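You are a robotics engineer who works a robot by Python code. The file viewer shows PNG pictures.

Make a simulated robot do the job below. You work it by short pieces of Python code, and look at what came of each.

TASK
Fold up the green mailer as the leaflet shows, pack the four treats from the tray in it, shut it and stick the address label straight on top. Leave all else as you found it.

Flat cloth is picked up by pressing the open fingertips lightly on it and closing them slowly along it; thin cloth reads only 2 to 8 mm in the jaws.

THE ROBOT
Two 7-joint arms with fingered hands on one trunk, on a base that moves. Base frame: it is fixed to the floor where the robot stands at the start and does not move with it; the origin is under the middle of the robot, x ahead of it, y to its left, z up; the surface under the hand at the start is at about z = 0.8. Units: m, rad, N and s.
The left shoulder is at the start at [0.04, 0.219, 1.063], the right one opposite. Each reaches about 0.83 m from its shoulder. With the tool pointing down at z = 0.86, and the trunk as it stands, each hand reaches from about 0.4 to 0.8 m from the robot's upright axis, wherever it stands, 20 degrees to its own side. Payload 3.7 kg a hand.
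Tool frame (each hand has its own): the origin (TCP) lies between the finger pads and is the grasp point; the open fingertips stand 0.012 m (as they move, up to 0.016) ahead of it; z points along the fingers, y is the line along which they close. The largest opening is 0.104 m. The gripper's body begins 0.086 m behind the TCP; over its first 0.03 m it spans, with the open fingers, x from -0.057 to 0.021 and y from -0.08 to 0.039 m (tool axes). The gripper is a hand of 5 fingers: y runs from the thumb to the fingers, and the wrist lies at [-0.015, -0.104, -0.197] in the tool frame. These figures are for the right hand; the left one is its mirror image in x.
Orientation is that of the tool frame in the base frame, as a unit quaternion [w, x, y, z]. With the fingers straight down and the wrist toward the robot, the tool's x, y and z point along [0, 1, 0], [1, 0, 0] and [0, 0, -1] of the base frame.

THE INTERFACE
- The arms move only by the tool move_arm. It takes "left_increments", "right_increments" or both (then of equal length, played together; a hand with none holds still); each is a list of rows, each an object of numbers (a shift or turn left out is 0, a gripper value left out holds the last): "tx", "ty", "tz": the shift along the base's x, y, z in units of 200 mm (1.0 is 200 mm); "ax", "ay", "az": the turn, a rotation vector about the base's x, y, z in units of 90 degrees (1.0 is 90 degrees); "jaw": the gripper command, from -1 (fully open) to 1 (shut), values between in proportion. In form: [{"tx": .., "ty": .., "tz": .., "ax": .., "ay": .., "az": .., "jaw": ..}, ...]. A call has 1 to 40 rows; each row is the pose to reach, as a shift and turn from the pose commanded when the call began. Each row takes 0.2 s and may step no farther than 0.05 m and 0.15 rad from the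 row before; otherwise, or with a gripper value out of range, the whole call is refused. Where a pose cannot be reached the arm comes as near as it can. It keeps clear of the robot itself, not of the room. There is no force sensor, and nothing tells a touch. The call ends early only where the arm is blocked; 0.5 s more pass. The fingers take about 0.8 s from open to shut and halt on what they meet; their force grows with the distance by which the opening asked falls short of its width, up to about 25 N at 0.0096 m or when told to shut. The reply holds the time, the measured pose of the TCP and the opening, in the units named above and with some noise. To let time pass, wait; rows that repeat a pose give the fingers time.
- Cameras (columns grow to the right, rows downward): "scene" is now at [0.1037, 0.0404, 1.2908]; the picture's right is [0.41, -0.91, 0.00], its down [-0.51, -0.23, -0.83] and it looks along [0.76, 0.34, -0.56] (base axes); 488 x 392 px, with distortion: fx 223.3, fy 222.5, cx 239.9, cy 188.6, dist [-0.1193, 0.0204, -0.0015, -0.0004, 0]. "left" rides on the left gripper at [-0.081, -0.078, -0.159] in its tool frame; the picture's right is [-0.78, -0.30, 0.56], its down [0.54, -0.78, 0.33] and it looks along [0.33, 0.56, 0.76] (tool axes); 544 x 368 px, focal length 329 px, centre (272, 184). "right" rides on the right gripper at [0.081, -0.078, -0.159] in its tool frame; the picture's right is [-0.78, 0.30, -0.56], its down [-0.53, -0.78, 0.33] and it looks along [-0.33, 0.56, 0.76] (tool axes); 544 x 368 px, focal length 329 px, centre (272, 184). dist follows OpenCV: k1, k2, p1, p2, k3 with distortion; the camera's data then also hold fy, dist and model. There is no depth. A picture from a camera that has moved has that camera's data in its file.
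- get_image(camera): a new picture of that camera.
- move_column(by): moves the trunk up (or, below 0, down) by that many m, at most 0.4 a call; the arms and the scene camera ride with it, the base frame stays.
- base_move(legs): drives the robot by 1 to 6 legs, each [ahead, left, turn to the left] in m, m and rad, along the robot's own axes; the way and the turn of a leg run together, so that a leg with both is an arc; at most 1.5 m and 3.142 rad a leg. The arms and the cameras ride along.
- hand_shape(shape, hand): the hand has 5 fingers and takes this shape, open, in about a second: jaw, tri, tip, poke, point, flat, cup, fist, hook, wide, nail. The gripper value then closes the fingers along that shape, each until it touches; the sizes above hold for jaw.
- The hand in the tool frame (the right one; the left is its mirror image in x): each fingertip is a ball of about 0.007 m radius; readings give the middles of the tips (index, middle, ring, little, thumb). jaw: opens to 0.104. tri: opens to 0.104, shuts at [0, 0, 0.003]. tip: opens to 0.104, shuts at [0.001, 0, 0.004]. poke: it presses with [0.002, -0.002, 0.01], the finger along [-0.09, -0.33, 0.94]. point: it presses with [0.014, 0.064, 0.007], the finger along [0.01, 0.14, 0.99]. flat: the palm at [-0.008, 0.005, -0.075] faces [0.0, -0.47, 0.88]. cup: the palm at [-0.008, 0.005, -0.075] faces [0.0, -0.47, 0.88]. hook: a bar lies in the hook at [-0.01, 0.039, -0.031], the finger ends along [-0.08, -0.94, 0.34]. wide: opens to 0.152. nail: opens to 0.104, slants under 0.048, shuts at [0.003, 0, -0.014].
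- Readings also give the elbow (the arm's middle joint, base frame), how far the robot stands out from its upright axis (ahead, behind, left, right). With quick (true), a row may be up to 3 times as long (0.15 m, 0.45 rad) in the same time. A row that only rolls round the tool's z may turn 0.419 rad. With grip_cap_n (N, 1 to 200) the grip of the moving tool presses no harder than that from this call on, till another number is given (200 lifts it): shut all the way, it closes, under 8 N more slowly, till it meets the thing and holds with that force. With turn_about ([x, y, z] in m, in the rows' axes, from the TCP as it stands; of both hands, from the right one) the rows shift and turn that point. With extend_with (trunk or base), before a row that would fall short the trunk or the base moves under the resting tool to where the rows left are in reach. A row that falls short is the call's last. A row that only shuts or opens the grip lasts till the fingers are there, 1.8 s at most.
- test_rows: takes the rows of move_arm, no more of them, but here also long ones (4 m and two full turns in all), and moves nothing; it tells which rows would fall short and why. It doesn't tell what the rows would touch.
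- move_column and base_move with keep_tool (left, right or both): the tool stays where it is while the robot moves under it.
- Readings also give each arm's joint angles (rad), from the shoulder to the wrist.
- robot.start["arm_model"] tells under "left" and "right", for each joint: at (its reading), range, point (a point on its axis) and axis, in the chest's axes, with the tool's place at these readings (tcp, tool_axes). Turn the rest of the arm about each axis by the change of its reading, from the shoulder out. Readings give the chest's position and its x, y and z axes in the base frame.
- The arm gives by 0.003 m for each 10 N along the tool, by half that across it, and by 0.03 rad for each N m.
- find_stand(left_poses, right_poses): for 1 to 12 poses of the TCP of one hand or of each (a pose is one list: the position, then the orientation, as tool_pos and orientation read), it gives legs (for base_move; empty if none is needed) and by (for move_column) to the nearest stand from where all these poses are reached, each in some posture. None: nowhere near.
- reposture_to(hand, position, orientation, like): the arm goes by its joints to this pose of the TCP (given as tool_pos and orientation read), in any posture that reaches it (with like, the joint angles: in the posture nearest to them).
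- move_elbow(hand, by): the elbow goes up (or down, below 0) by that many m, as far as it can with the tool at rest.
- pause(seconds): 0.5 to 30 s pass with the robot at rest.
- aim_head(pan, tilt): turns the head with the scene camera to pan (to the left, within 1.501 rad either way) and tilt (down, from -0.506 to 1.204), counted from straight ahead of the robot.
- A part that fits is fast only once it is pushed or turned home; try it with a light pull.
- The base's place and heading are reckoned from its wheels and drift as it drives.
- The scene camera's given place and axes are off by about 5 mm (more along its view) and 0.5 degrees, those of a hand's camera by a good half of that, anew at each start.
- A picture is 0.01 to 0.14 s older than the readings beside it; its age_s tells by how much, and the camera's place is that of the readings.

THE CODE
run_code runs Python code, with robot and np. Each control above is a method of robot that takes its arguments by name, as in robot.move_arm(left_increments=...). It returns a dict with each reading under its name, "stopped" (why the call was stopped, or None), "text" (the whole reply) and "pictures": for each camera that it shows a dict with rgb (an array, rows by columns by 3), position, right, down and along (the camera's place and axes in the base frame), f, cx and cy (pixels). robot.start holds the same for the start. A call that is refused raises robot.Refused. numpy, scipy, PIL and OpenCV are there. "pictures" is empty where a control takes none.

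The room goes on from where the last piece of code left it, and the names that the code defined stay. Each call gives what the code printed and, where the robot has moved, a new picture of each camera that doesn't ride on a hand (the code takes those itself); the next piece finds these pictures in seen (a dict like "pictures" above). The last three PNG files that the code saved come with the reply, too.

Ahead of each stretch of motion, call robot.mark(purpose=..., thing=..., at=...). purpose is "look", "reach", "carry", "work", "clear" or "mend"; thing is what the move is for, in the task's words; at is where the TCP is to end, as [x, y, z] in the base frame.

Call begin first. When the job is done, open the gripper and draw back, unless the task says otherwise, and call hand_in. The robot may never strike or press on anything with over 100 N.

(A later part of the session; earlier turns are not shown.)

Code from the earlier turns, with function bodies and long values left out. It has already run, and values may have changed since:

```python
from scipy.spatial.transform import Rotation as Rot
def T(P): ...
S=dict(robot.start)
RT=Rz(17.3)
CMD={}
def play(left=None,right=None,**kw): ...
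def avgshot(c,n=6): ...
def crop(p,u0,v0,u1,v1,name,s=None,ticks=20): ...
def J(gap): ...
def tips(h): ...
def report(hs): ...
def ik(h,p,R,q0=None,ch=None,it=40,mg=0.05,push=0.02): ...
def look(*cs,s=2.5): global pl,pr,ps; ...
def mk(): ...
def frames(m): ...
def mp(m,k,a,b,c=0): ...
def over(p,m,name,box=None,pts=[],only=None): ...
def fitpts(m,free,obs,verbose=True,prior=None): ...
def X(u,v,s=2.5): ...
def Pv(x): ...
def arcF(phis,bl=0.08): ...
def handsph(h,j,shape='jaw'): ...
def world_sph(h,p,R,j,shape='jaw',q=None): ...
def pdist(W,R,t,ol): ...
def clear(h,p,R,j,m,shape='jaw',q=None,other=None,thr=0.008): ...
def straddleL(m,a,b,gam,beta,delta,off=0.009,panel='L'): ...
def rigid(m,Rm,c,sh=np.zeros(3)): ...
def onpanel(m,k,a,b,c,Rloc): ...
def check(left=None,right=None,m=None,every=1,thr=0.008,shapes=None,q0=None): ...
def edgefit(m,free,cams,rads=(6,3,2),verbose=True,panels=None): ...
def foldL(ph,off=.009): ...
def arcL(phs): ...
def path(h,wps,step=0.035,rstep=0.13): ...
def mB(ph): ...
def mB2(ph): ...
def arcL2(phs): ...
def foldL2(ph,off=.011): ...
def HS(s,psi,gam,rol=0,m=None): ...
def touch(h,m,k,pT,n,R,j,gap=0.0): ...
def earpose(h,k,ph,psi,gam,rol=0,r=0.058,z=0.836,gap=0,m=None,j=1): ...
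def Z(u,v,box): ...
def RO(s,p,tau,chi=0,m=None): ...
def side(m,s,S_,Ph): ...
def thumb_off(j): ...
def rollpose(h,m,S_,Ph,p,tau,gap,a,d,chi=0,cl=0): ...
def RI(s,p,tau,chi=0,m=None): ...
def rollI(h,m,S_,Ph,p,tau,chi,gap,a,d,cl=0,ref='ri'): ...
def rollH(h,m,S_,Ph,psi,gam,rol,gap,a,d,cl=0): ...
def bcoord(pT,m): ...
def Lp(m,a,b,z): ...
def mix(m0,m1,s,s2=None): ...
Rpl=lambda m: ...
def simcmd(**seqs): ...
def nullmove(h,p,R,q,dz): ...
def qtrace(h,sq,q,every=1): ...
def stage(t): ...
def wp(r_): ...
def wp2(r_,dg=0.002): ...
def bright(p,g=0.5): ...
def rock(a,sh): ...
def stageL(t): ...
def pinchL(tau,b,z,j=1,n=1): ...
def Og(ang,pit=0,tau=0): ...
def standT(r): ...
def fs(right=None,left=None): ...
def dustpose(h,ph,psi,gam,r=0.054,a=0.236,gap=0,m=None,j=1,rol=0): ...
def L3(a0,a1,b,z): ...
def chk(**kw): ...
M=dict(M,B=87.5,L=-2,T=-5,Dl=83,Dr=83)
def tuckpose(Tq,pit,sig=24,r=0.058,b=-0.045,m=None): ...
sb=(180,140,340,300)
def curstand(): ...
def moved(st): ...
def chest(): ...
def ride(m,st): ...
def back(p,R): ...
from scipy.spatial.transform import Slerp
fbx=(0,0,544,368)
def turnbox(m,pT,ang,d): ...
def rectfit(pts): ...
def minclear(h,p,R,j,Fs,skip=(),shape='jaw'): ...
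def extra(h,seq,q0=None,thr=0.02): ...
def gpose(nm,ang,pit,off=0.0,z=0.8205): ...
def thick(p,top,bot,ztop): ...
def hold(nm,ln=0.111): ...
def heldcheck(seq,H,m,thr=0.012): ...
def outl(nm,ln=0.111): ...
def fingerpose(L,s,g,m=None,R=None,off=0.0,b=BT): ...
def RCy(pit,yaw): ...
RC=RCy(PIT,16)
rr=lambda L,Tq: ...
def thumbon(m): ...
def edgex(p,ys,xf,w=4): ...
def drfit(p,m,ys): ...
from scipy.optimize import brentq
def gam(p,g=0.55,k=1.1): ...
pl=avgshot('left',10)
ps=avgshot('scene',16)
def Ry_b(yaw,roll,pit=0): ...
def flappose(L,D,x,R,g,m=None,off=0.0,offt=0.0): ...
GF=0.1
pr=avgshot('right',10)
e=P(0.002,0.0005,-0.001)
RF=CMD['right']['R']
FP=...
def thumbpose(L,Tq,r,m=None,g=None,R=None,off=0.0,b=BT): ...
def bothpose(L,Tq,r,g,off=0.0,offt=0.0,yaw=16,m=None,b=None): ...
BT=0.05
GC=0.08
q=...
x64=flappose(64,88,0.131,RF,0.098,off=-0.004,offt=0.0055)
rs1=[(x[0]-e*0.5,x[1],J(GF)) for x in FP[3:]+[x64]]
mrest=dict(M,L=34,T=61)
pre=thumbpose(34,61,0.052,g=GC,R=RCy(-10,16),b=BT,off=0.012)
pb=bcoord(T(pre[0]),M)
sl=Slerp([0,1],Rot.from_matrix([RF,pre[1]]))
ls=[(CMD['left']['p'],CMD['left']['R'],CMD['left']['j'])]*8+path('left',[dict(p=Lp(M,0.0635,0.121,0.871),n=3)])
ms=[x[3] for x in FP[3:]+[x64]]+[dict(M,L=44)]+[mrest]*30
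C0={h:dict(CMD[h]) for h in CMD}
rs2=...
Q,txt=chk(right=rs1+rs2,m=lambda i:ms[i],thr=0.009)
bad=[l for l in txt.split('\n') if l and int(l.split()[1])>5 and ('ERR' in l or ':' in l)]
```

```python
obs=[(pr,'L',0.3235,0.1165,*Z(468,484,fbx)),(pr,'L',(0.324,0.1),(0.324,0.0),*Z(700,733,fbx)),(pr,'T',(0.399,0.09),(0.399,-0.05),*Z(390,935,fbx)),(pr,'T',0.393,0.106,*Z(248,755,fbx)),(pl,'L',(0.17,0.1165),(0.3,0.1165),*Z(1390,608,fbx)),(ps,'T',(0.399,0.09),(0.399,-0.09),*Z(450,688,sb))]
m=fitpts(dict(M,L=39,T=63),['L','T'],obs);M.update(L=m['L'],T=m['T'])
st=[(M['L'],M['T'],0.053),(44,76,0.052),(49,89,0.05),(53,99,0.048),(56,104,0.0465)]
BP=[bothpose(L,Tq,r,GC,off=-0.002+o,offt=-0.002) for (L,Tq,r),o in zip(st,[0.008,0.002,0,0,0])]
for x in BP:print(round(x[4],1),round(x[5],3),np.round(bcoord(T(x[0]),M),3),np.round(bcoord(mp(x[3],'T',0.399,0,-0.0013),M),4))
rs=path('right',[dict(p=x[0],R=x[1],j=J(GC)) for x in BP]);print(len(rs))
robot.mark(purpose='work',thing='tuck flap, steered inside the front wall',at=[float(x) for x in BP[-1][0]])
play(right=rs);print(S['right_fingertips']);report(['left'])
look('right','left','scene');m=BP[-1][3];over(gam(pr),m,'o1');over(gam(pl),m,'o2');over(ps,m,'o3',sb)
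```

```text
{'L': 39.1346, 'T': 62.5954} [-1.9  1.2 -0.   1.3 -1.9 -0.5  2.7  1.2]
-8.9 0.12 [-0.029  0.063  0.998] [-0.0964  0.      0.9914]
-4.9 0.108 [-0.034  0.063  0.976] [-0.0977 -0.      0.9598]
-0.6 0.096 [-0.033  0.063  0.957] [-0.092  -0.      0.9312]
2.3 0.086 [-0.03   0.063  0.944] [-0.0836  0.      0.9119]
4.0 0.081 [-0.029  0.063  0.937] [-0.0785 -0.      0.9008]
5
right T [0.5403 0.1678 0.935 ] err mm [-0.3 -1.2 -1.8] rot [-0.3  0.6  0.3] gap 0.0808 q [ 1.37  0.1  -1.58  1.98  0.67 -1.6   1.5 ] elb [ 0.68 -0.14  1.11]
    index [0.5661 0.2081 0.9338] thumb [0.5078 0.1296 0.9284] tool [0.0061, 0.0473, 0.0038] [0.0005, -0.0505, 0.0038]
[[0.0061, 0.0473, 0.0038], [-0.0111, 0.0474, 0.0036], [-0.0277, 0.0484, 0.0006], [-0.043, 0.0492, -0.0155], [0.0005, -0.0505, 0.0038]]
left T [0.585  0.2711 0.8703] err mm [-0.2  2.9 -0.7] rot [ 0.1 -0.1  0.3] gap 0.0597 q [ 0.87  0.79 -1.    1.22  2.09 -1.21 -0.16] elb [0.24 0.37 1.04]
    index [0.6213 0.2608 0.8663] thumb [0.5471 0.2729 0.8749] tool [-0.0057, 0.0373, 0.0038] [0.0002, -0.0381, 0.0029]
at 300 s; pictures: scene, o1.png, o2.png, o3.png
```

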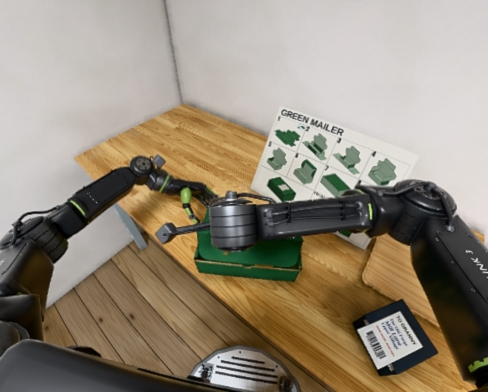

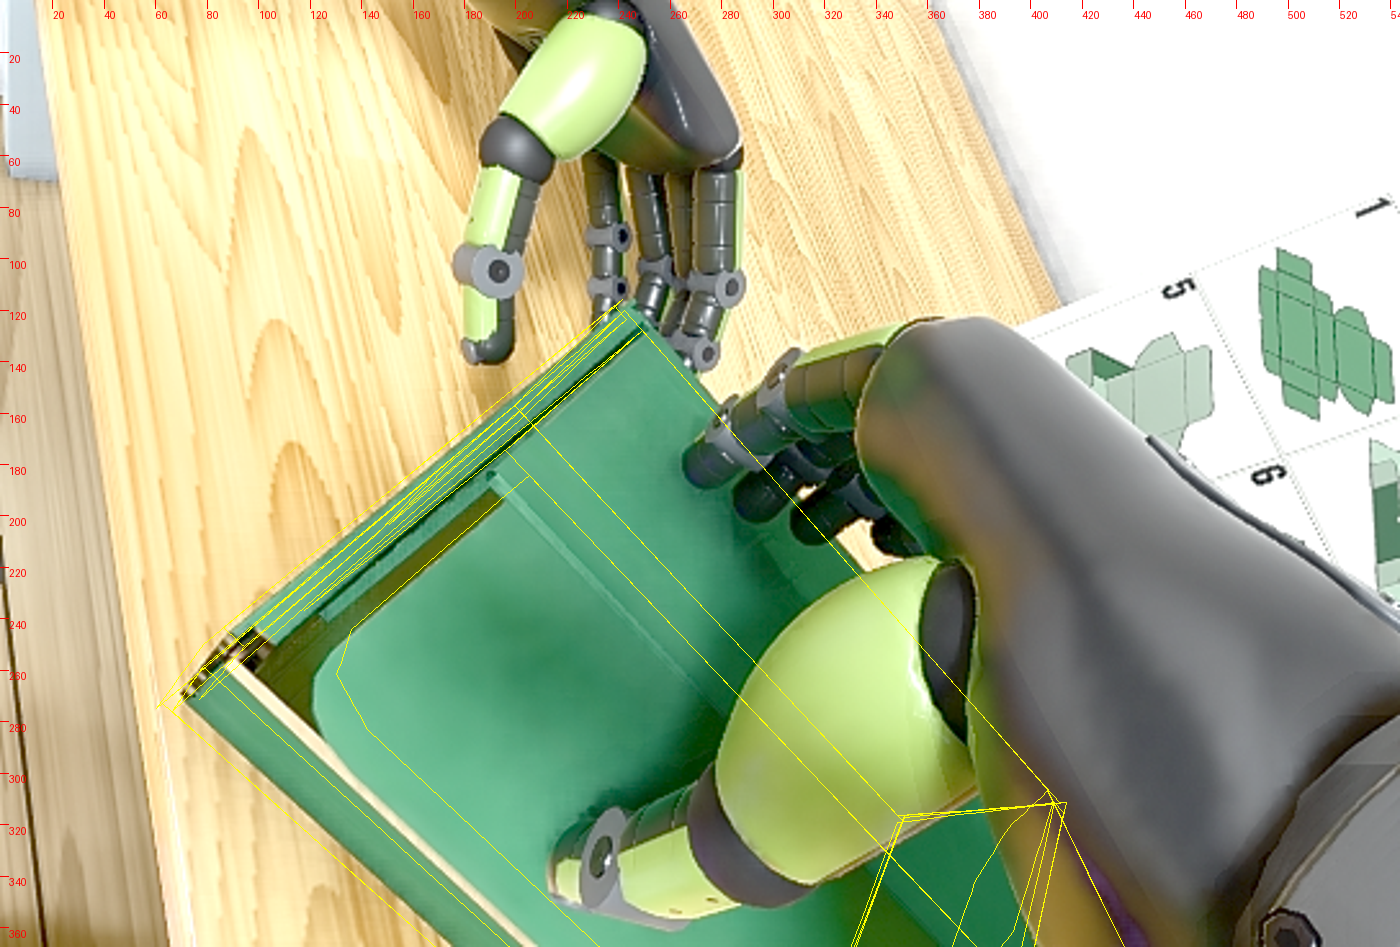

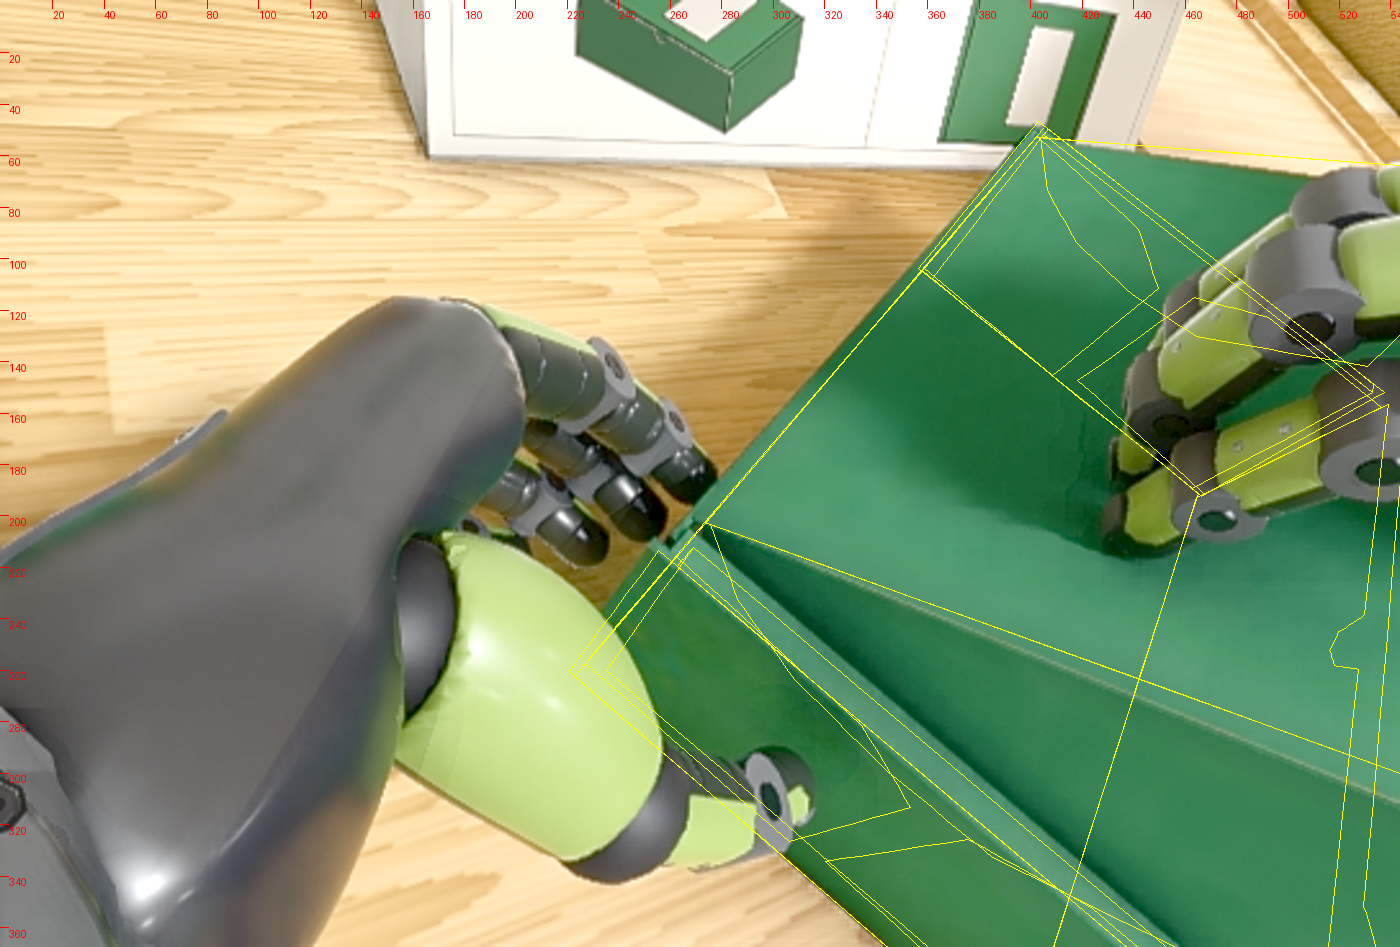

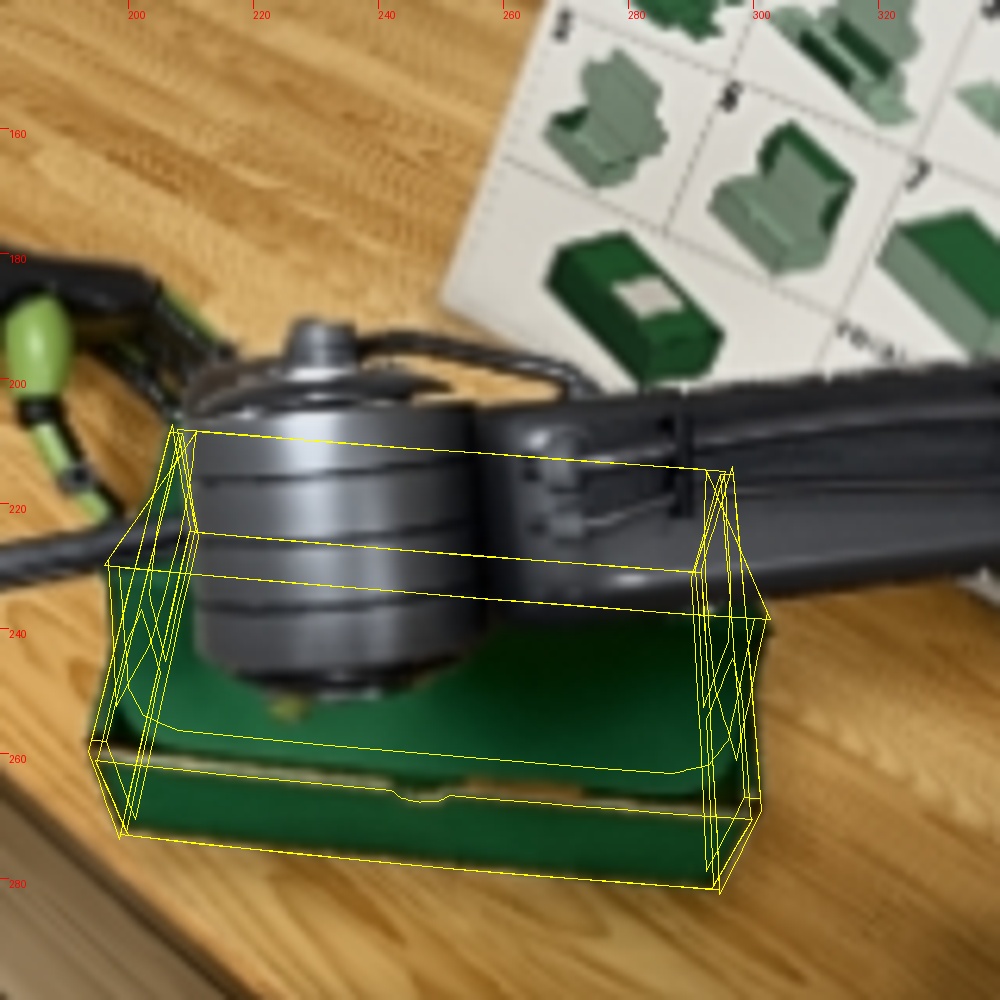

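```python
pr=avgshot('right',10);ps=avgshot('scene',16);b8=(55,220,225,368);b9=(188,235,308,290)
crop(gam(pr,0.7,1.0),*b8,'c1');crop(gam(ps,0.7,1.1),*b9,'c2')
```

```text
at 300 s; pictures: c1.png, c2.png
```

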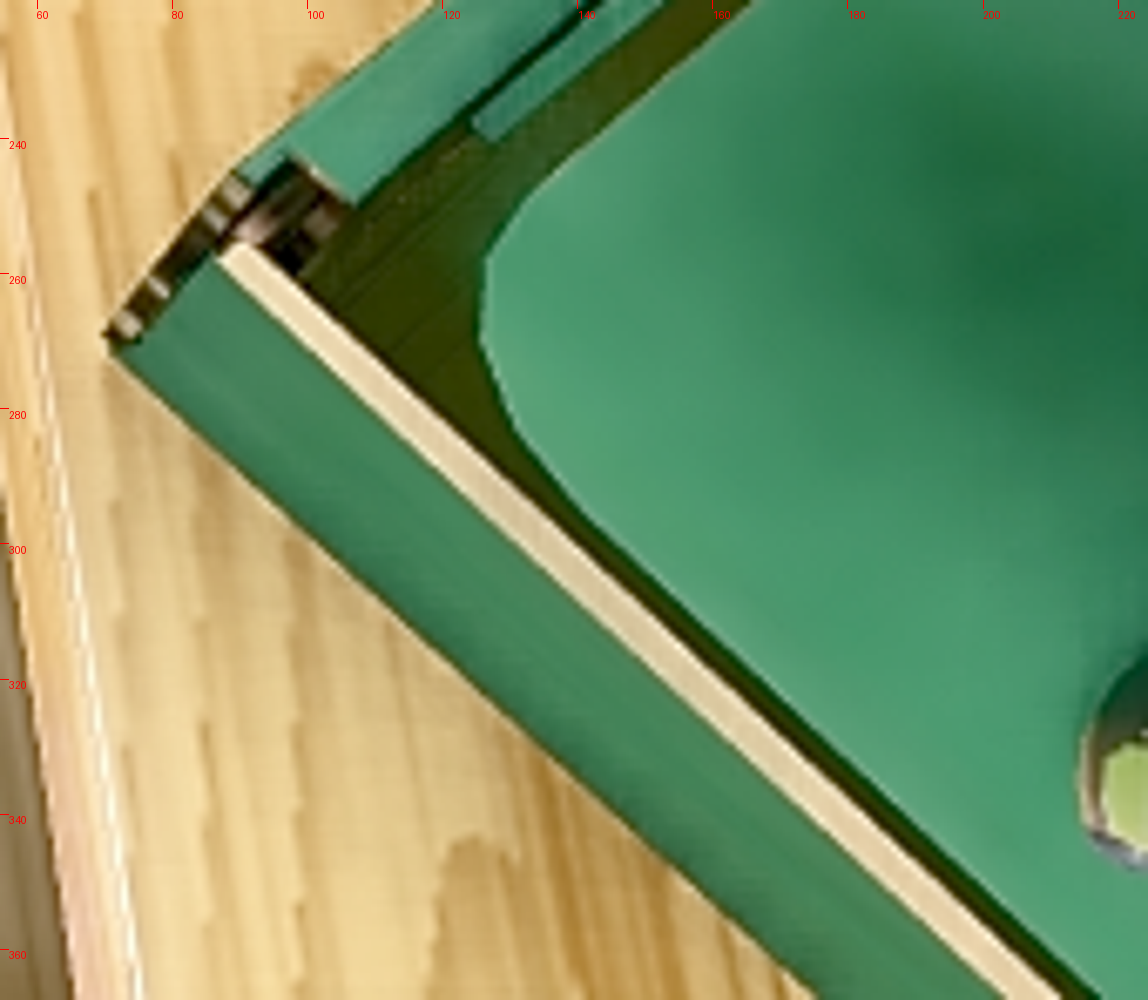

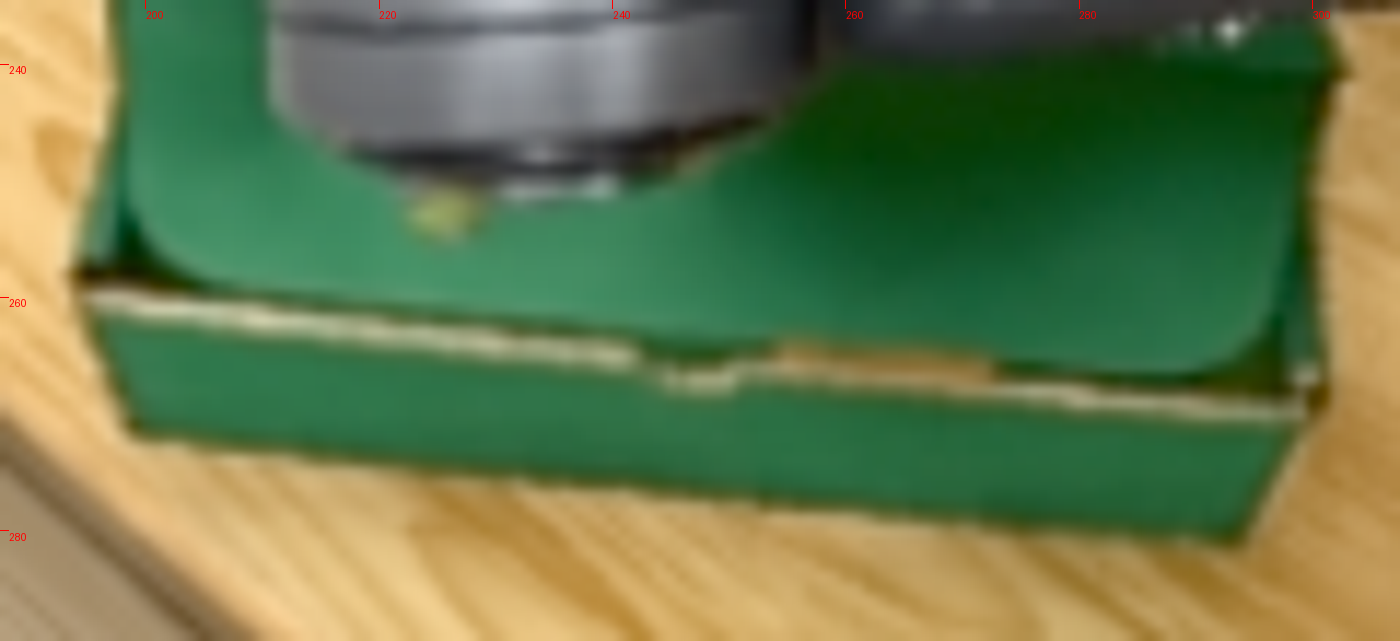

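```python
obs=[(pr,'F',-0.1643,0.1255,*Z(232,251,b8)),(pr,'F',(-0.1643,0.1),(-0.1643,0.03),*Z(1000,972,b8)),(pr,'base',-0.0823,0.129,*Z(106,345,b8)),(pr,'base',(-0.0823,0.1),(-0.0823,0.0),*Z(790,975,b8)),(pr,'Sl',0.083,0.213,*Z(627,303,fbx)),
(pr,'L',0.3235,0.1165,*Z(490,474,fbx)),(pr,'L',(0.324,0.1),(0.324,0.0),*Z(700,690,fbx)),(pr,'T',(0.399,0.09),(0.399,-0.05),*Z(900,808,b8)),(pr,'T',(0.33,0.111),(0.38,0.111),*Z(650,88,b8)),
(pl,'L',(0.17,0.1165),(0.3,0.1165),*Z(1390,793,fbx)),(pl,'L',(0.17,0.1165),(0.3,0.1165),*Z(900,600,fbx)),(pl,'B',(0.166,0.1),(0.166,-0.1),*Z(850,330,fbx)),(pl,'L',(0.17,-0.1165),(0.3,-0.1165),*Z(1300,174,fbx)),(pl,'Sl',0.083,0.213,*Z(655,540,fbx)),
(ps,'F',-0.1643,0.1255,*Z(85,295,b9)),(ps,'F',-0.1643,-0.1255,*Z(1305,415,b9)),(ps,'T',(0.399,0.09),(0.399,-0.09),*Z(1100,370,b9)),(ps,'L',0.3235,-0.1165,*Z(1345,72,b9)),(ps,'base',-0.0823,-0.129,*Z(1240,545,b9))]
m=fitpts(dict(M,L=60,T=100),['u','v','th','L','T','B','F'],obs)
print('tip',bcoord(mp(m,'T',0.399,0.05,-0.0013),m),'rim',bcoord(mp(m,'F',-0.1643,0.05,0.0013),m))
t=tips('right');F=frames(m);print('index',F['L'][0].T@(t[0]-F['L'][1]),'thumb',F['T'][0].T@(t[4]-F['T'][1]),bcoord(t[4],m),bcoord(t[0],m))
over(gam(pr),m,'o1',(40,90,330,368))
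```

```text
{'u': 0.6033, 'v': 0.1335, 'th': 33.9028, 'L': 59.683, 'T': 98.1932, 'B': 90.6258, 'F': 86.7033} [-2.7 -1.7  1.  -3.6  1.1 -0.8  0.8 -2.6 -0.5  0.4 -1.5 -0.1  1.3  1.7  3.1 -0.   2.5 -2.4 -0.9  0.9  0.1  0.9 -1.2  0.6 -0.2  0.1  1.3 -0.3]
tip [-0.0858  0.05    0.8943] rim [-0.0845  0.05    0.8852]
index [ 0.2491  0.0826 -0.0067] thumb [ 0.3657  0.05   -0.0097] [-0.0814  0.05    0.9284] [0.0108 0.0826 0.9338]
at 300 s; pictures: o1.png
```

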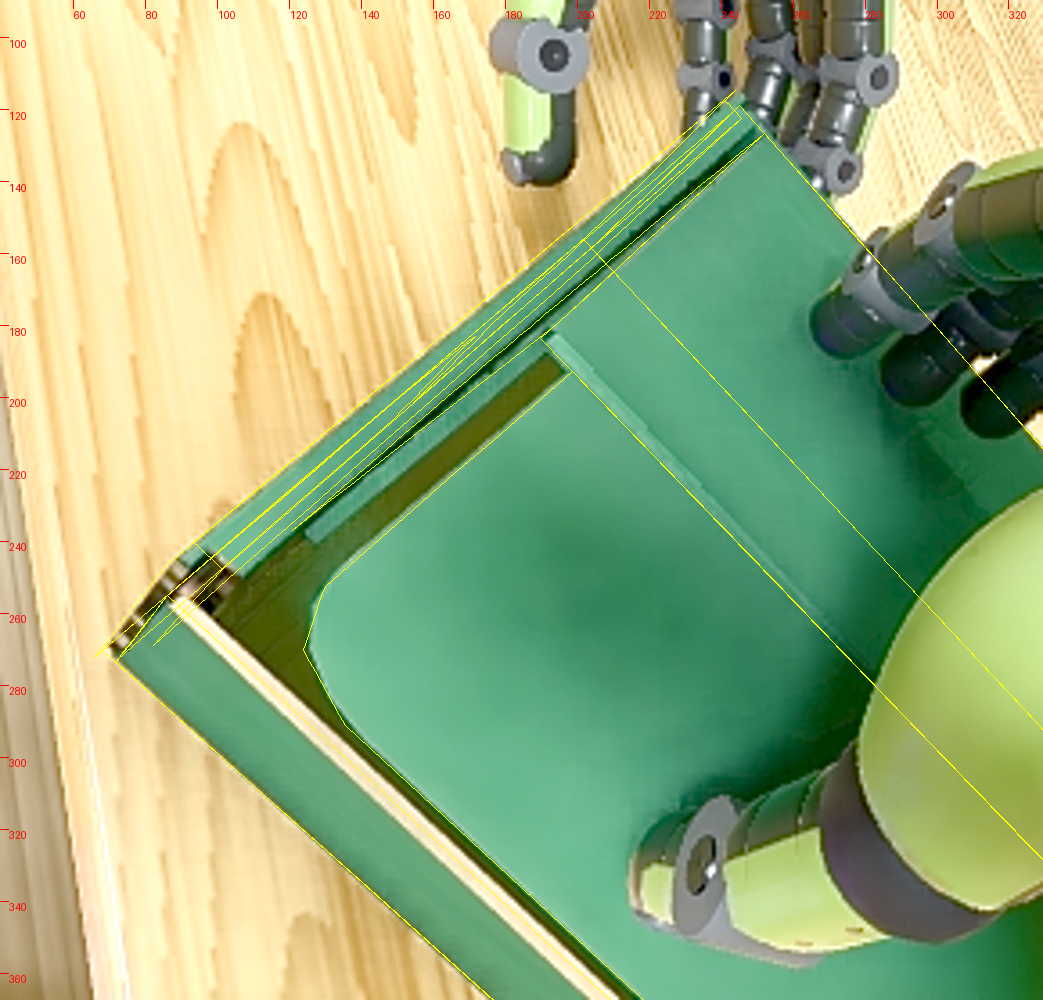

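```python
M.update({k:m[k] for k in('u','v','th','L','T','B','F')})
kw=dict(off=-0.0016,offt=-0.0015)
x0=bothpose(M['L'],M['T'],0.0427,GC,**kw);dp=CMD['right']['p']-x0[0];dR=CMD['right']['R']@x0[1].T
print(x0[4],np.round(T(dp),4),np.degrees(Rot.from_matrix(dR).magnitude()))
BP=[bothpose(L,Tq,r,GC,**kw) for L,Tq,r in[(60,103.5,0.0425),(64,104,0.042),(68.5,102,0.0415)]]
for x in BP:print(round(x[4],1),round(x[5],3),np.round(bcoord(T(x[0]),M),4),np.round(bcoord(mp(x[3],'T',0.399,0,-0.0013),M),4))
rs=[(x[0]+dp,dR@x[1],J(GC)) for x in BP]
play(right=rs);print(S['right_fingertips']);report(['left'])
pr=avgshot('right',8);ps=avgshot('scene',12);pl=avgshot('left',4);m=BP[-1][3];over(gam(pr,0.7,1),m,'o1',only=['L','T','F']);crop(gam(ps,0.7,1.1),*b9,'c2')
```

```text
4.873447095868764 [0.0007 0.0018 0.0023] 0.908084691001446
5.0 0.08 [-0.0304  0.0632  0.932 ] [-0.0792 -0.      0.891 ]
8.6 0.08 [-0.0328  0.0632  0.9242] [-0.0785 -0.      0.8797]
12.8 0.081 [-0.0367  0.0632  0.9159] [-0.0801 -0.      0.8677]
right T [0.5392 0.1662 0.9168] err mm [ 0.9 -1.2 -1.5] rot [-0.6  0.4  0.5] gap 0.0799 q [ 1.34  0.08 -1.7   2.03  0.46 -1.64  1.58] elb [ 0.68 -0.14  1.1 ]
    index [0.5652 0.2072 0.9217] thumb [0.511  0.1305 0.906 ] tool [0.0062, 0.0483, 0.0038] [-0.0007, -0.0467, 0.0022]
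[[0.0062, 0.0483, 0.0038], [-0.0111, 0.0474, 0.0036], [-0.0277, 0.0484, 0.0006], [-0.043, 0.0492, -0.0155], [-0.0007, -0.0467, 0.0022]]
left T [0.5845 0.2722 0.873 ] err mm [-0.7  4.   2. ] rot [ 0.  -0.1  0.4] gap 0.0607 q [ 0.87  0.79 -0.99  1.22  2.09 -1.2  -0.16] elb [0.24 0.37 1.04]
    index [0.6197 0.2611 0.8689] thumb [0.5466 0.2739 0.8776] tool [-0.006, 0.0364, 0.0048] [0.0002, -0.0381, 0.0029]
at 301 s; pictures: scene, o1.png, c2.png
```

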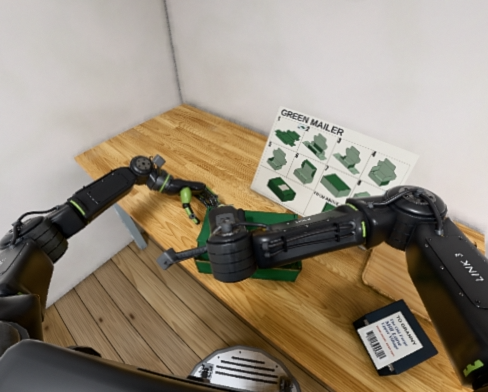

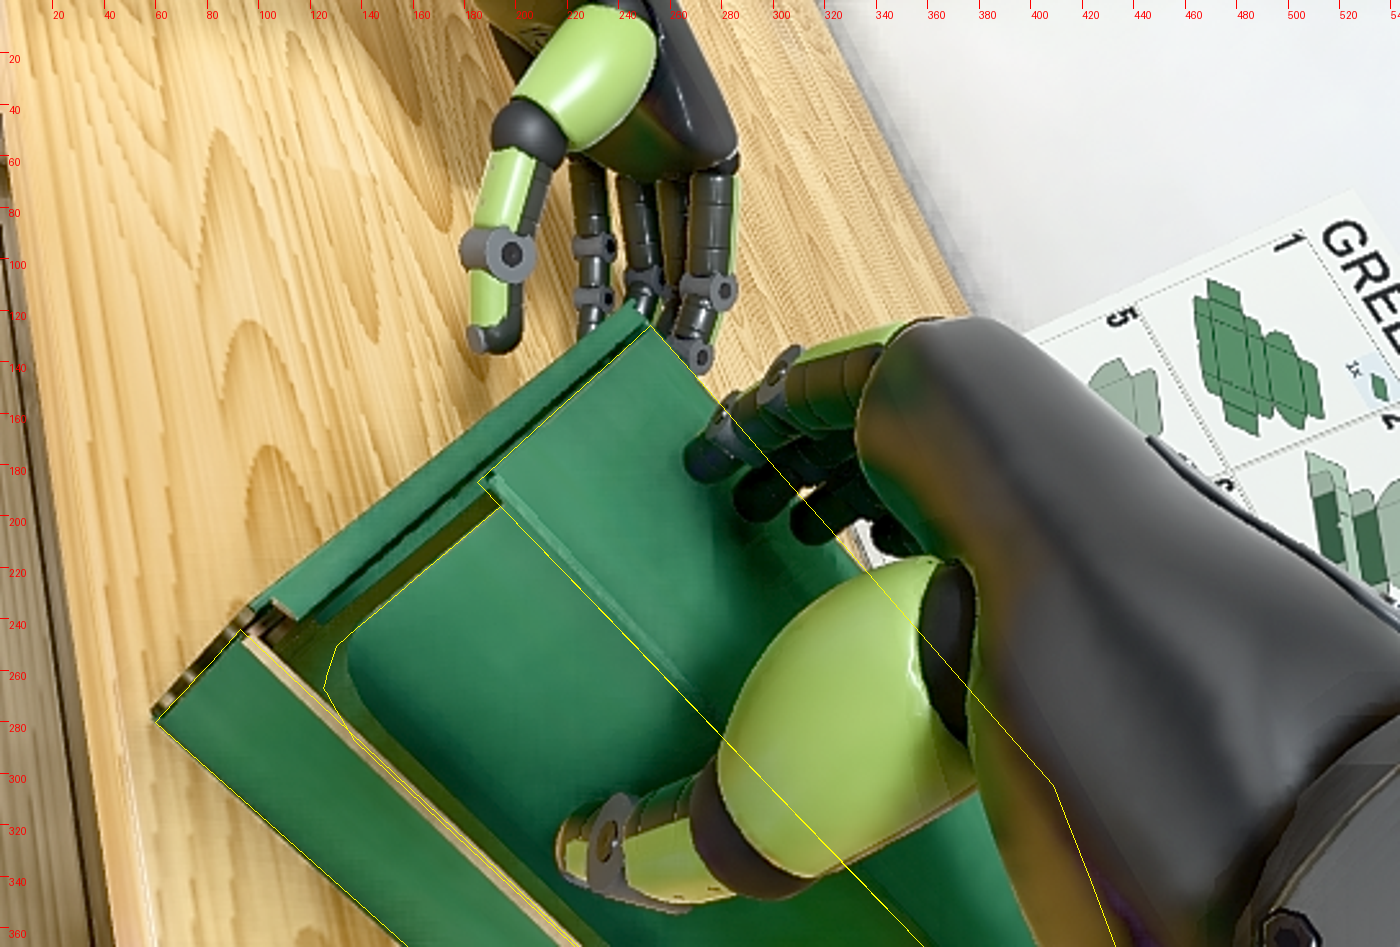

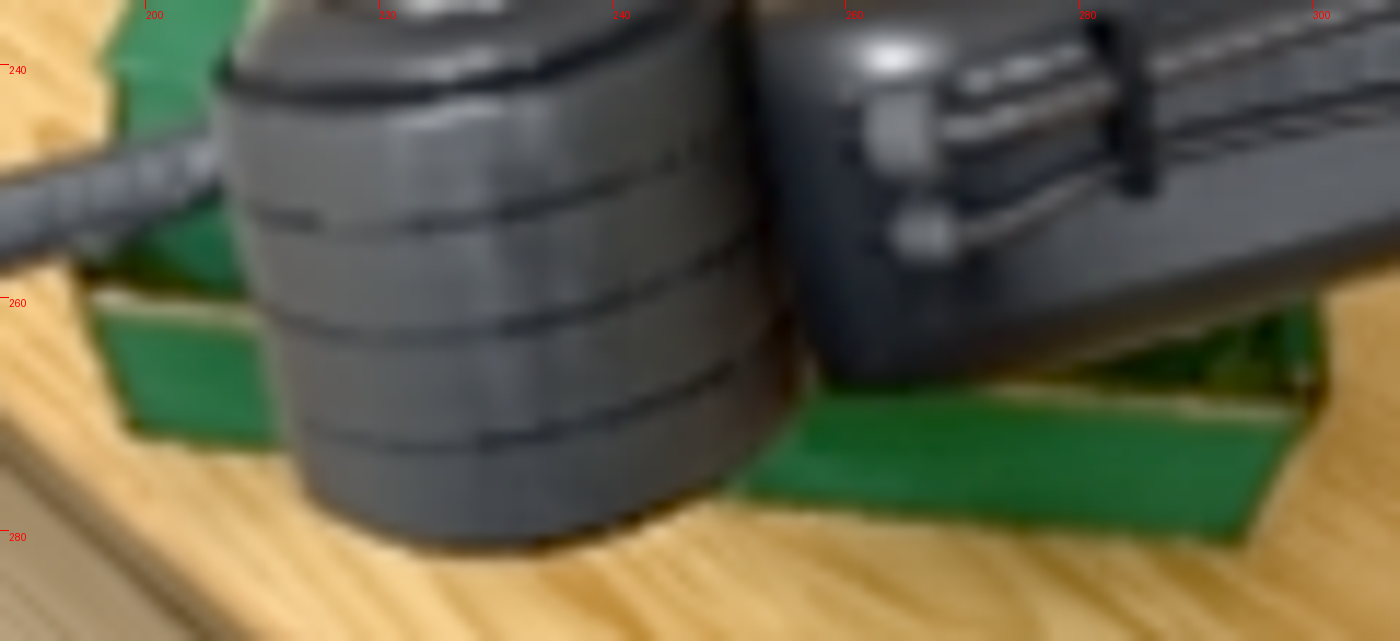

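```python
obs=[(pr,'L',0.3235,0.1165,*Z(488,474,fbx)),(pr,'L',(0.324,0.1),(0.324,0.0),*Z(680,680,fbx)),(pr,'T',(0.399,0.09),(0.399,-0.05),*Z(500,838,fbx)),(pr,'T',0.393,0.106,*Z(349,668,fbx)),(pr,'T',(0.33,0.111),(0.38,0.111),*Z(400,595,fbx))]
m=fitpts(dict(M,L=68,T=106),['L','T'],obs)
print('tip',bcoord(mp(m,'T',0.399,0.05,0),m));t=tips('right');F=frames(m);print('index',F['L'][0].T@(t[0]-F['L'][1]),'thumb',F['T'][0].T@(t[4]-F['T'][1]),bcoord(t[4],m),bcoord(t[0],m))
over(gam(pl),m,'o1',only=['L','B','Rl'])
```

```text
{'L': 67.5717, 'T': 106.7925} [-0.4  0.   0.5  0.7 -1.3 -0.4 -1.2]
tip [-0.0728  0.05    0.8693]
index [ 0.2441  0.0824 -0.0065] thumb [ 0.3629  0.0489 -0.0087] [-0.0783  0.0489  0.906 ] [0.0095 0.0824 0.9217]
at 301 s; pictures: o1.png
```

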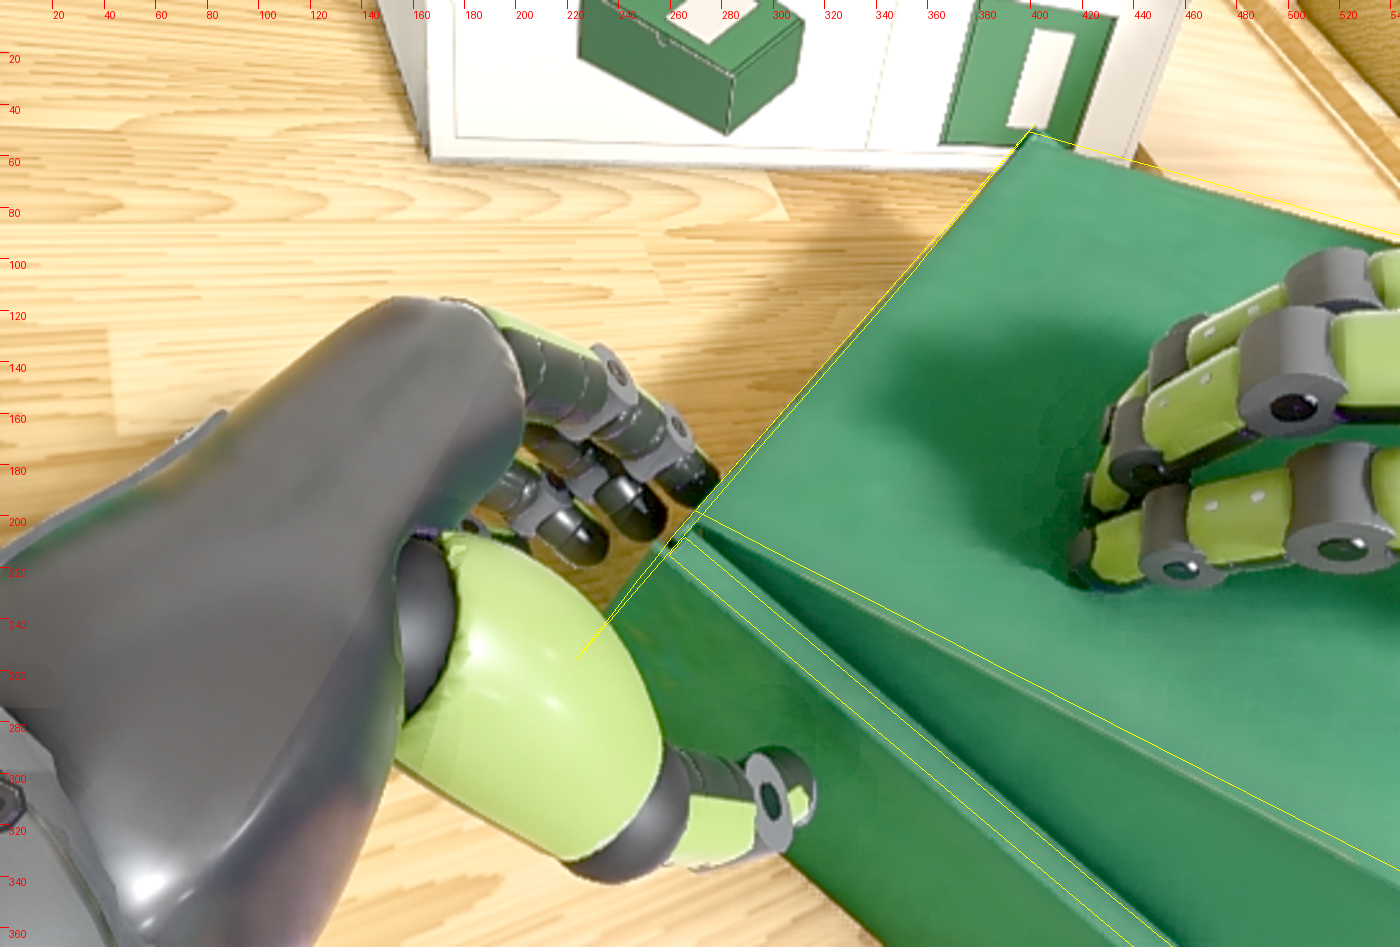

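```python
M.update(L=m['L'],T=m['T'])
def lidpose(L,s,g,pit,off=0.0,b=0.0825,yaw=16,m=None):
    mm=dict(m or M,L=L);R=RCy(pit,yaw)
    c=mp(mm,'L',0.1655+s,b,-(0.0065+off));return RT@c-R@np.array([0.006,g/2+0.007,0.004]),R,J(g),mm
x0=lidpose(M['L'],0.0786,GC+0.002,12.8);dp=CMD['right']['p']-x0[0];print(np.round(T(dp),4))
LP=[lidpose(L,s,g,pit,off=o) for L,s,g,pit,o in[(68.5,0.0795,0.094,11,0),(71,0.081,0.104,9,0),(77,0.082,0.104,8,-0.0005),(83,0.083,0.104,8,-0.001),(87,0.0835,0.104,8,-0.0015),(89.4,0.084,0.104,8,-0.002)]]
for x in LP:print(np.round(bcoord(T(x[0]),M),4),clear('right',*x[:3],dict(x[3],T=98),'jaw',None,world_sph('left',CMD['left']['p'],CMD['left']['R'],CMD['left']['j']),0.008))
robot.mark(purpose='work',thing='lid of the mailer, pressed home',at=[float(x) for x in LP[-1][0]])
play(right=[(x[0]+dp*0.7,x[1],x[2]) for x in LP]);print(S['right_fingertips']);report(['left'])
look('left','right');m=dict(LP[-1][3],T=92);over(gam(pr,0.7,1),m,'o1',only=['L','F','Rl'])
```

```text
[-0.0007  0.0005  0.0025]
[-0.042   0.0618  0.9152] L:ix -2,mi 1,ix_ 2,mi_ 5 | T:th 7
[-0.0498  0.0605  0.9135] L:ix -2,mi 0,ix_ 2,mi_ 4
[-0.0538  0.0605  0.9062] L:ix -2,mi -1,ix_ 2,mi_ 4
[-0.0569  0.0605  0.8975] L:ix -3,mi -2,ix_ 2,mi_ 3
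[-0.0582  0.0605  0.8912] L:ix -3,mi -2,ix_ 1,mi_ 2
[-0.059   0.0605  0.8873] L:ix -4,mi -3,ix_ 1,ri 1
right T [0.523  0.1509 0.8892] err mm [ 3.  -0.3  0.2] rot [ 0.2 -0.2  0.1] gap 0.1027 q [ 1.28  0.09 -1.74  2.05  0.44 -1.63  1.62] elb [ 0.67 -0.14  1.09]
    index [0.5544 0.1993 0.8943] thumb [0.4855 0.1065 0.8795] tool [0.007, 0.0574, 0.0026] [0.0005, -0.0589, 0.0016]
[[0.007, 0.0574, 0.0026], [-0.0112, 0.0614, 0.0041], [-0.0282, 0.0585, 0.0002], [-0.0433, 0.0567, -0.0183], [0.0005, -0.0589, 0.0016]]
left T [0.5841 0.2718 0.8699] err mm [-1.   3.6 -1.1] rot [-0.  -0.1  0.3] gap 0.0589 q [ 0.87  0.79 -1.    1.22  2.09 -1.21 -0.17] elb [0.24 0.37 1.04]
    index [0.6203 0.2602 0.8657] thumb [0.5463 0.2736 0.8745] tool [-0.0062, 0.0374, 0.0049] [0.0002, -0.0381, 0.0029]
at 303 s; pictures: scene, left.png, right.png, o1.png
```

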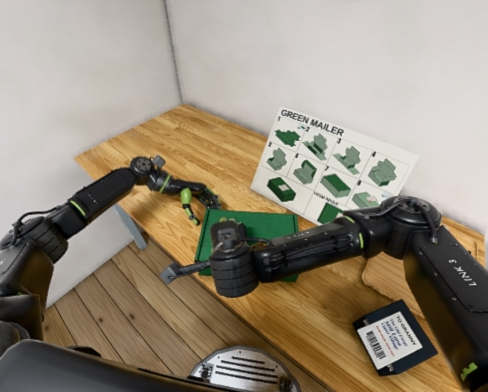

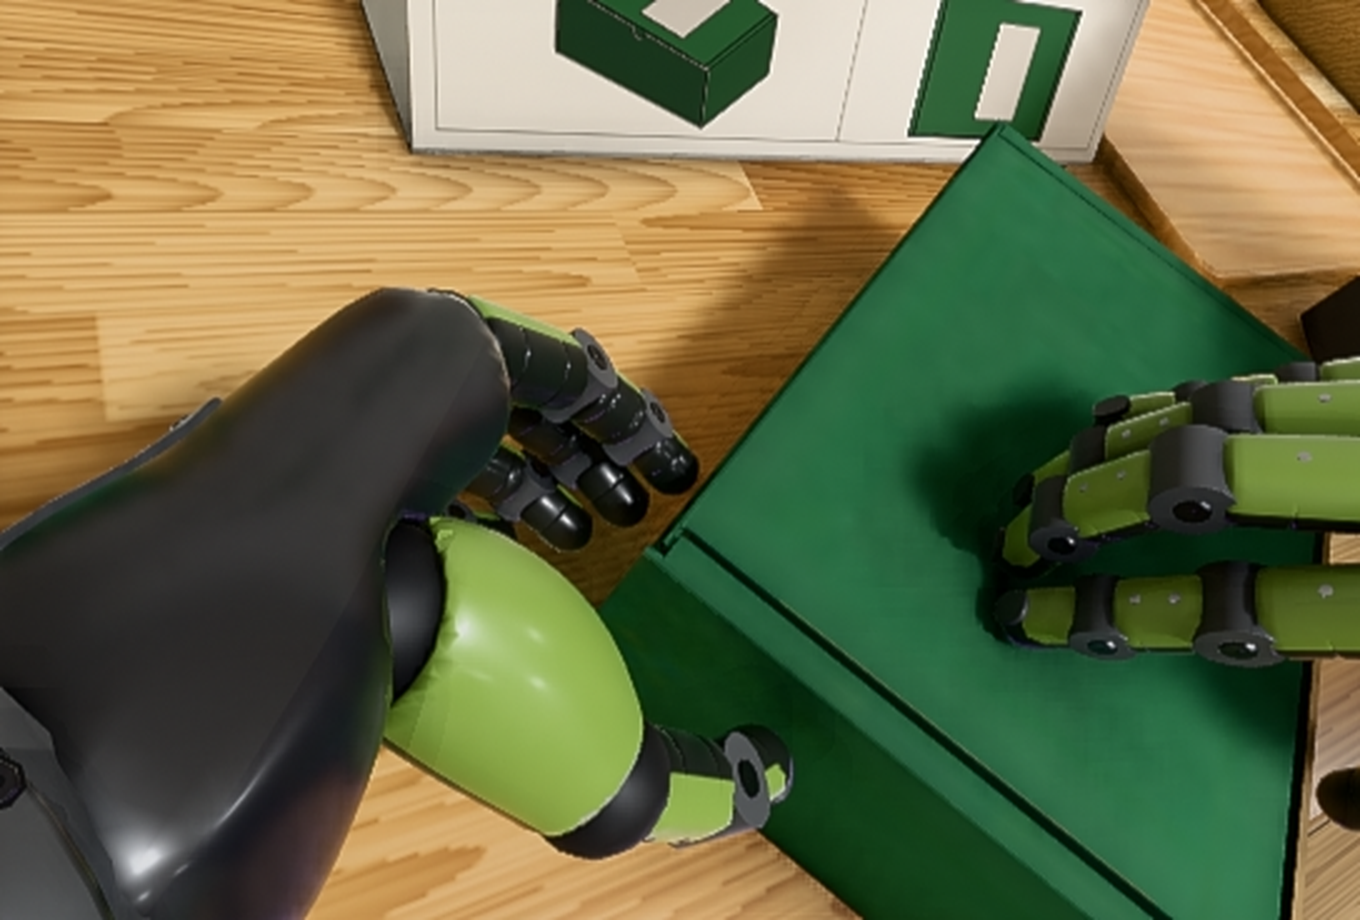

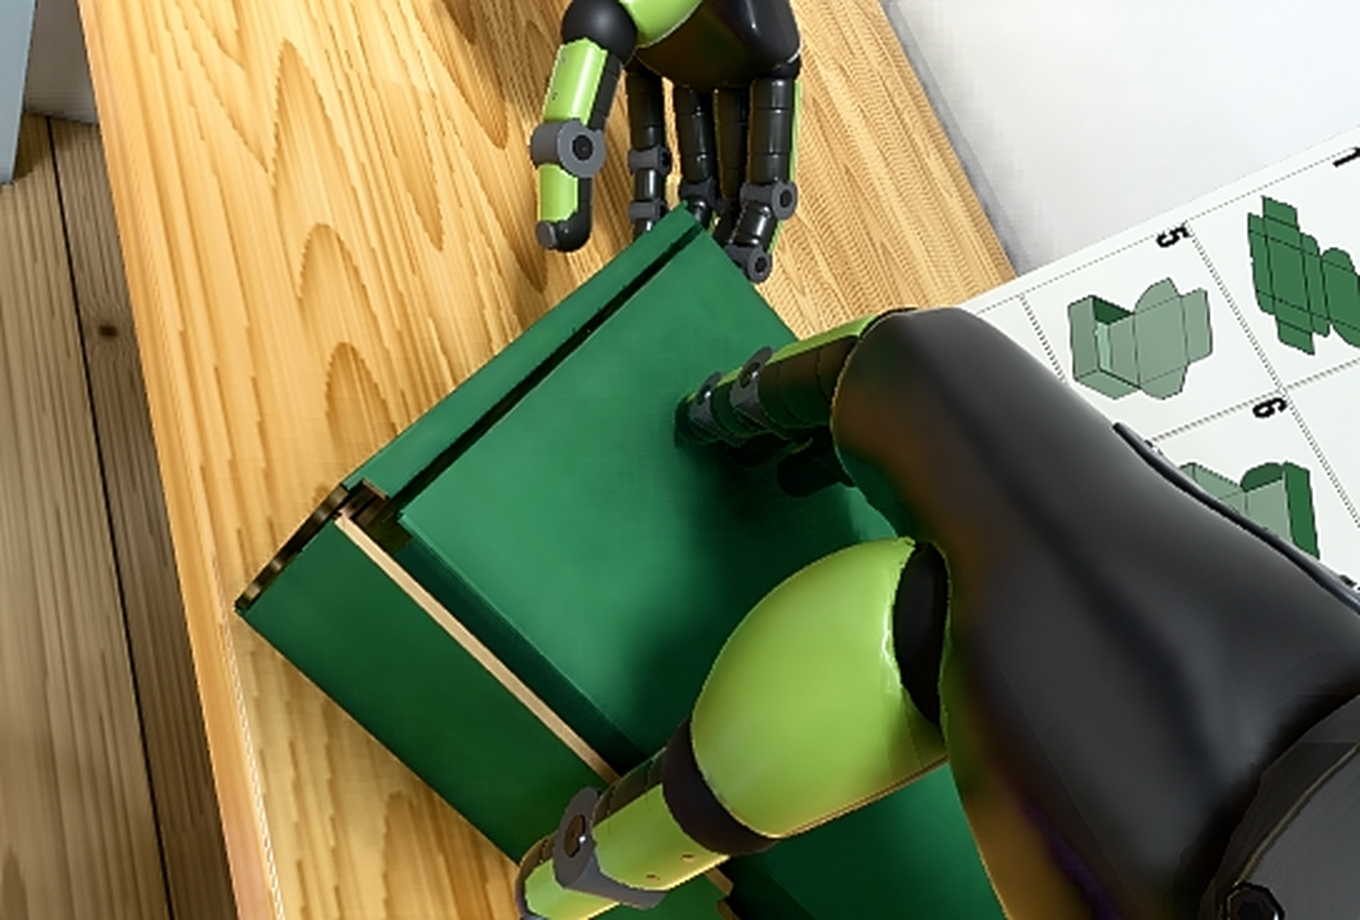

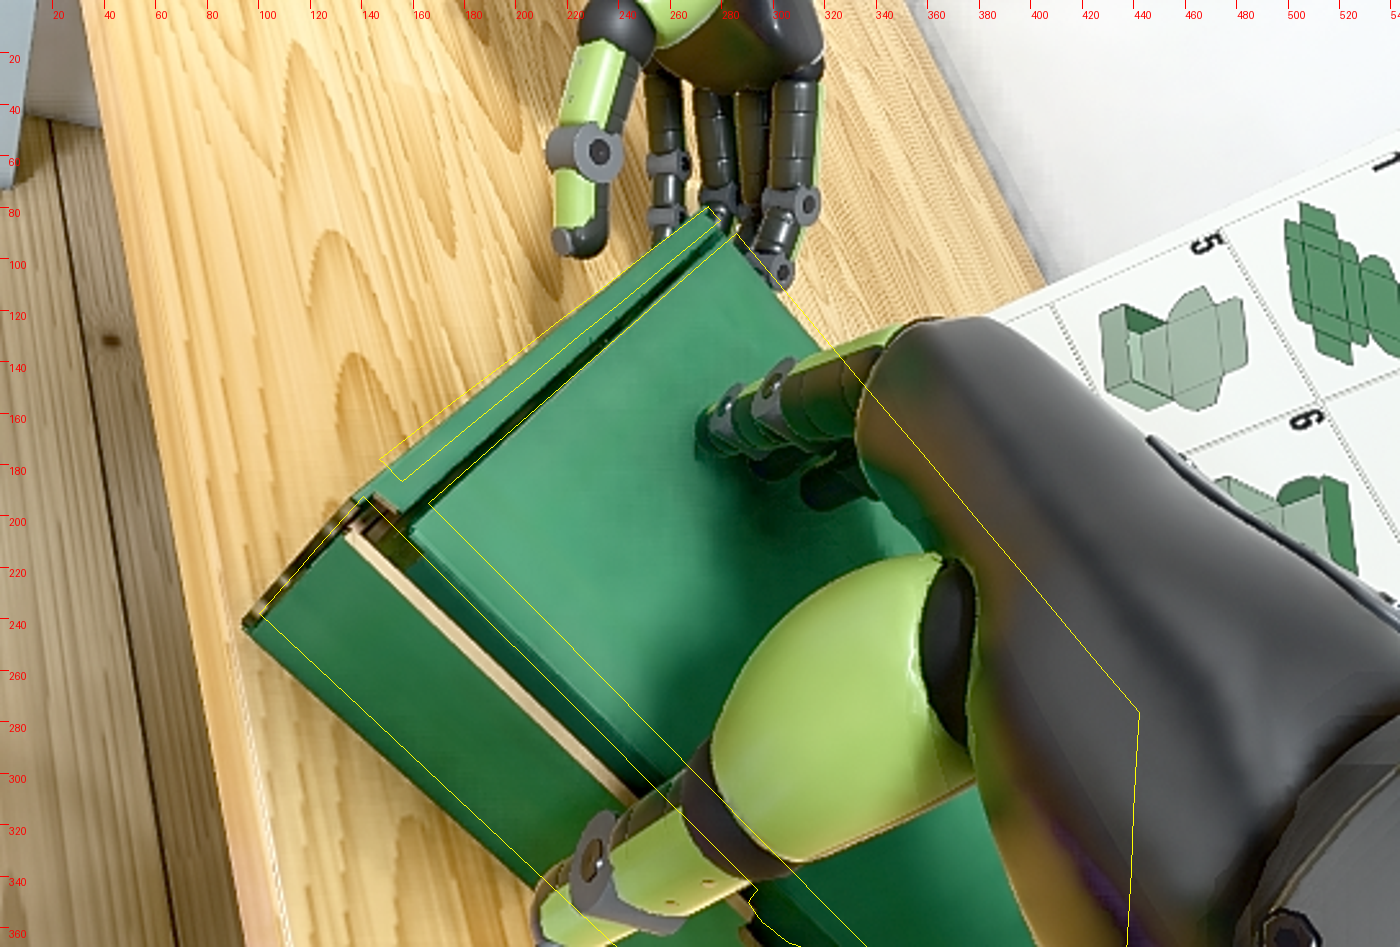

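```python
obs=[(pr,'F',-0.1643,0.1255,*X(340,514)),(pr,'F',(-0.1643,0.1),(-0.1643,0.03),*X(600,768)),(pr,'base',-0.0823,0.129,*X(238,608)),(pr,'base',(-0.0823,0.1),(-0.0823,0.0),*X(510,855)),(pr,'Sl',0.083,0.213,*X(683,205)),(pr,'Sl',-0.083,0.213,*X(343,484)),
(pr,'L',0.3235,0.1165,*X(400,517)),(pr,'L',(0.324,0.1),(0.324,0.0),*X(630,738)),(pl,'L',(0.17,0.1165),(0.3,0.1165),*X(1130,908)),(pl,'L',(0.17,0.1165),(0.3,0.1165),*X(700,538)),(pl,'B',(0.166,0.1),(0.166,-0.1),*X(840,318)),(pl,'L',(0.324,0.1),(0.324,0.0),*X(1290,800)),(pl,'Sl',0.083,0.213,*X(647,550)),(pl,'Sr',0.083,-0.213,*X(1002,123)),(pl,'F',(-0.1643,0.1),(-0.1643,0.03),*X(1300,800))]
m=fitpts(dict(M,L=89,T=92),['u','v','th','L','B','F'],obs)
print('lid front z',mp(m,'L',0.323,0)[2],'hinge',mp(m,'L',0.1655,0)[2],'wall',mp(m,'Rl',0,0.216)[2])
crop(gam(pr,0.6,1),120,175,200,255,'c1');over(gam(pl),m,'o1',only=['L','F','Rl','Rr'])
```

```text
{'u': 0.6013, 'v': 0.1319, 'th': 35.2026, 'L': 90.3927, 'B': 90.6408, 'F': 85.68} [-1.9 -1.1  1.9 -4.2  0.4 -0.9  0.3 -3.3 -1.6 -0.5 -0.3  0.1 -0.9  6.8  3.5 -1.   3.9 -1.  -1.5 -1.7 -4.6 -2.3]
lid front z 0.8836538711201452 hinge 0.8864947158074314 wall 0.886
at 303 s; pictures: c1.png, o1.png
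```

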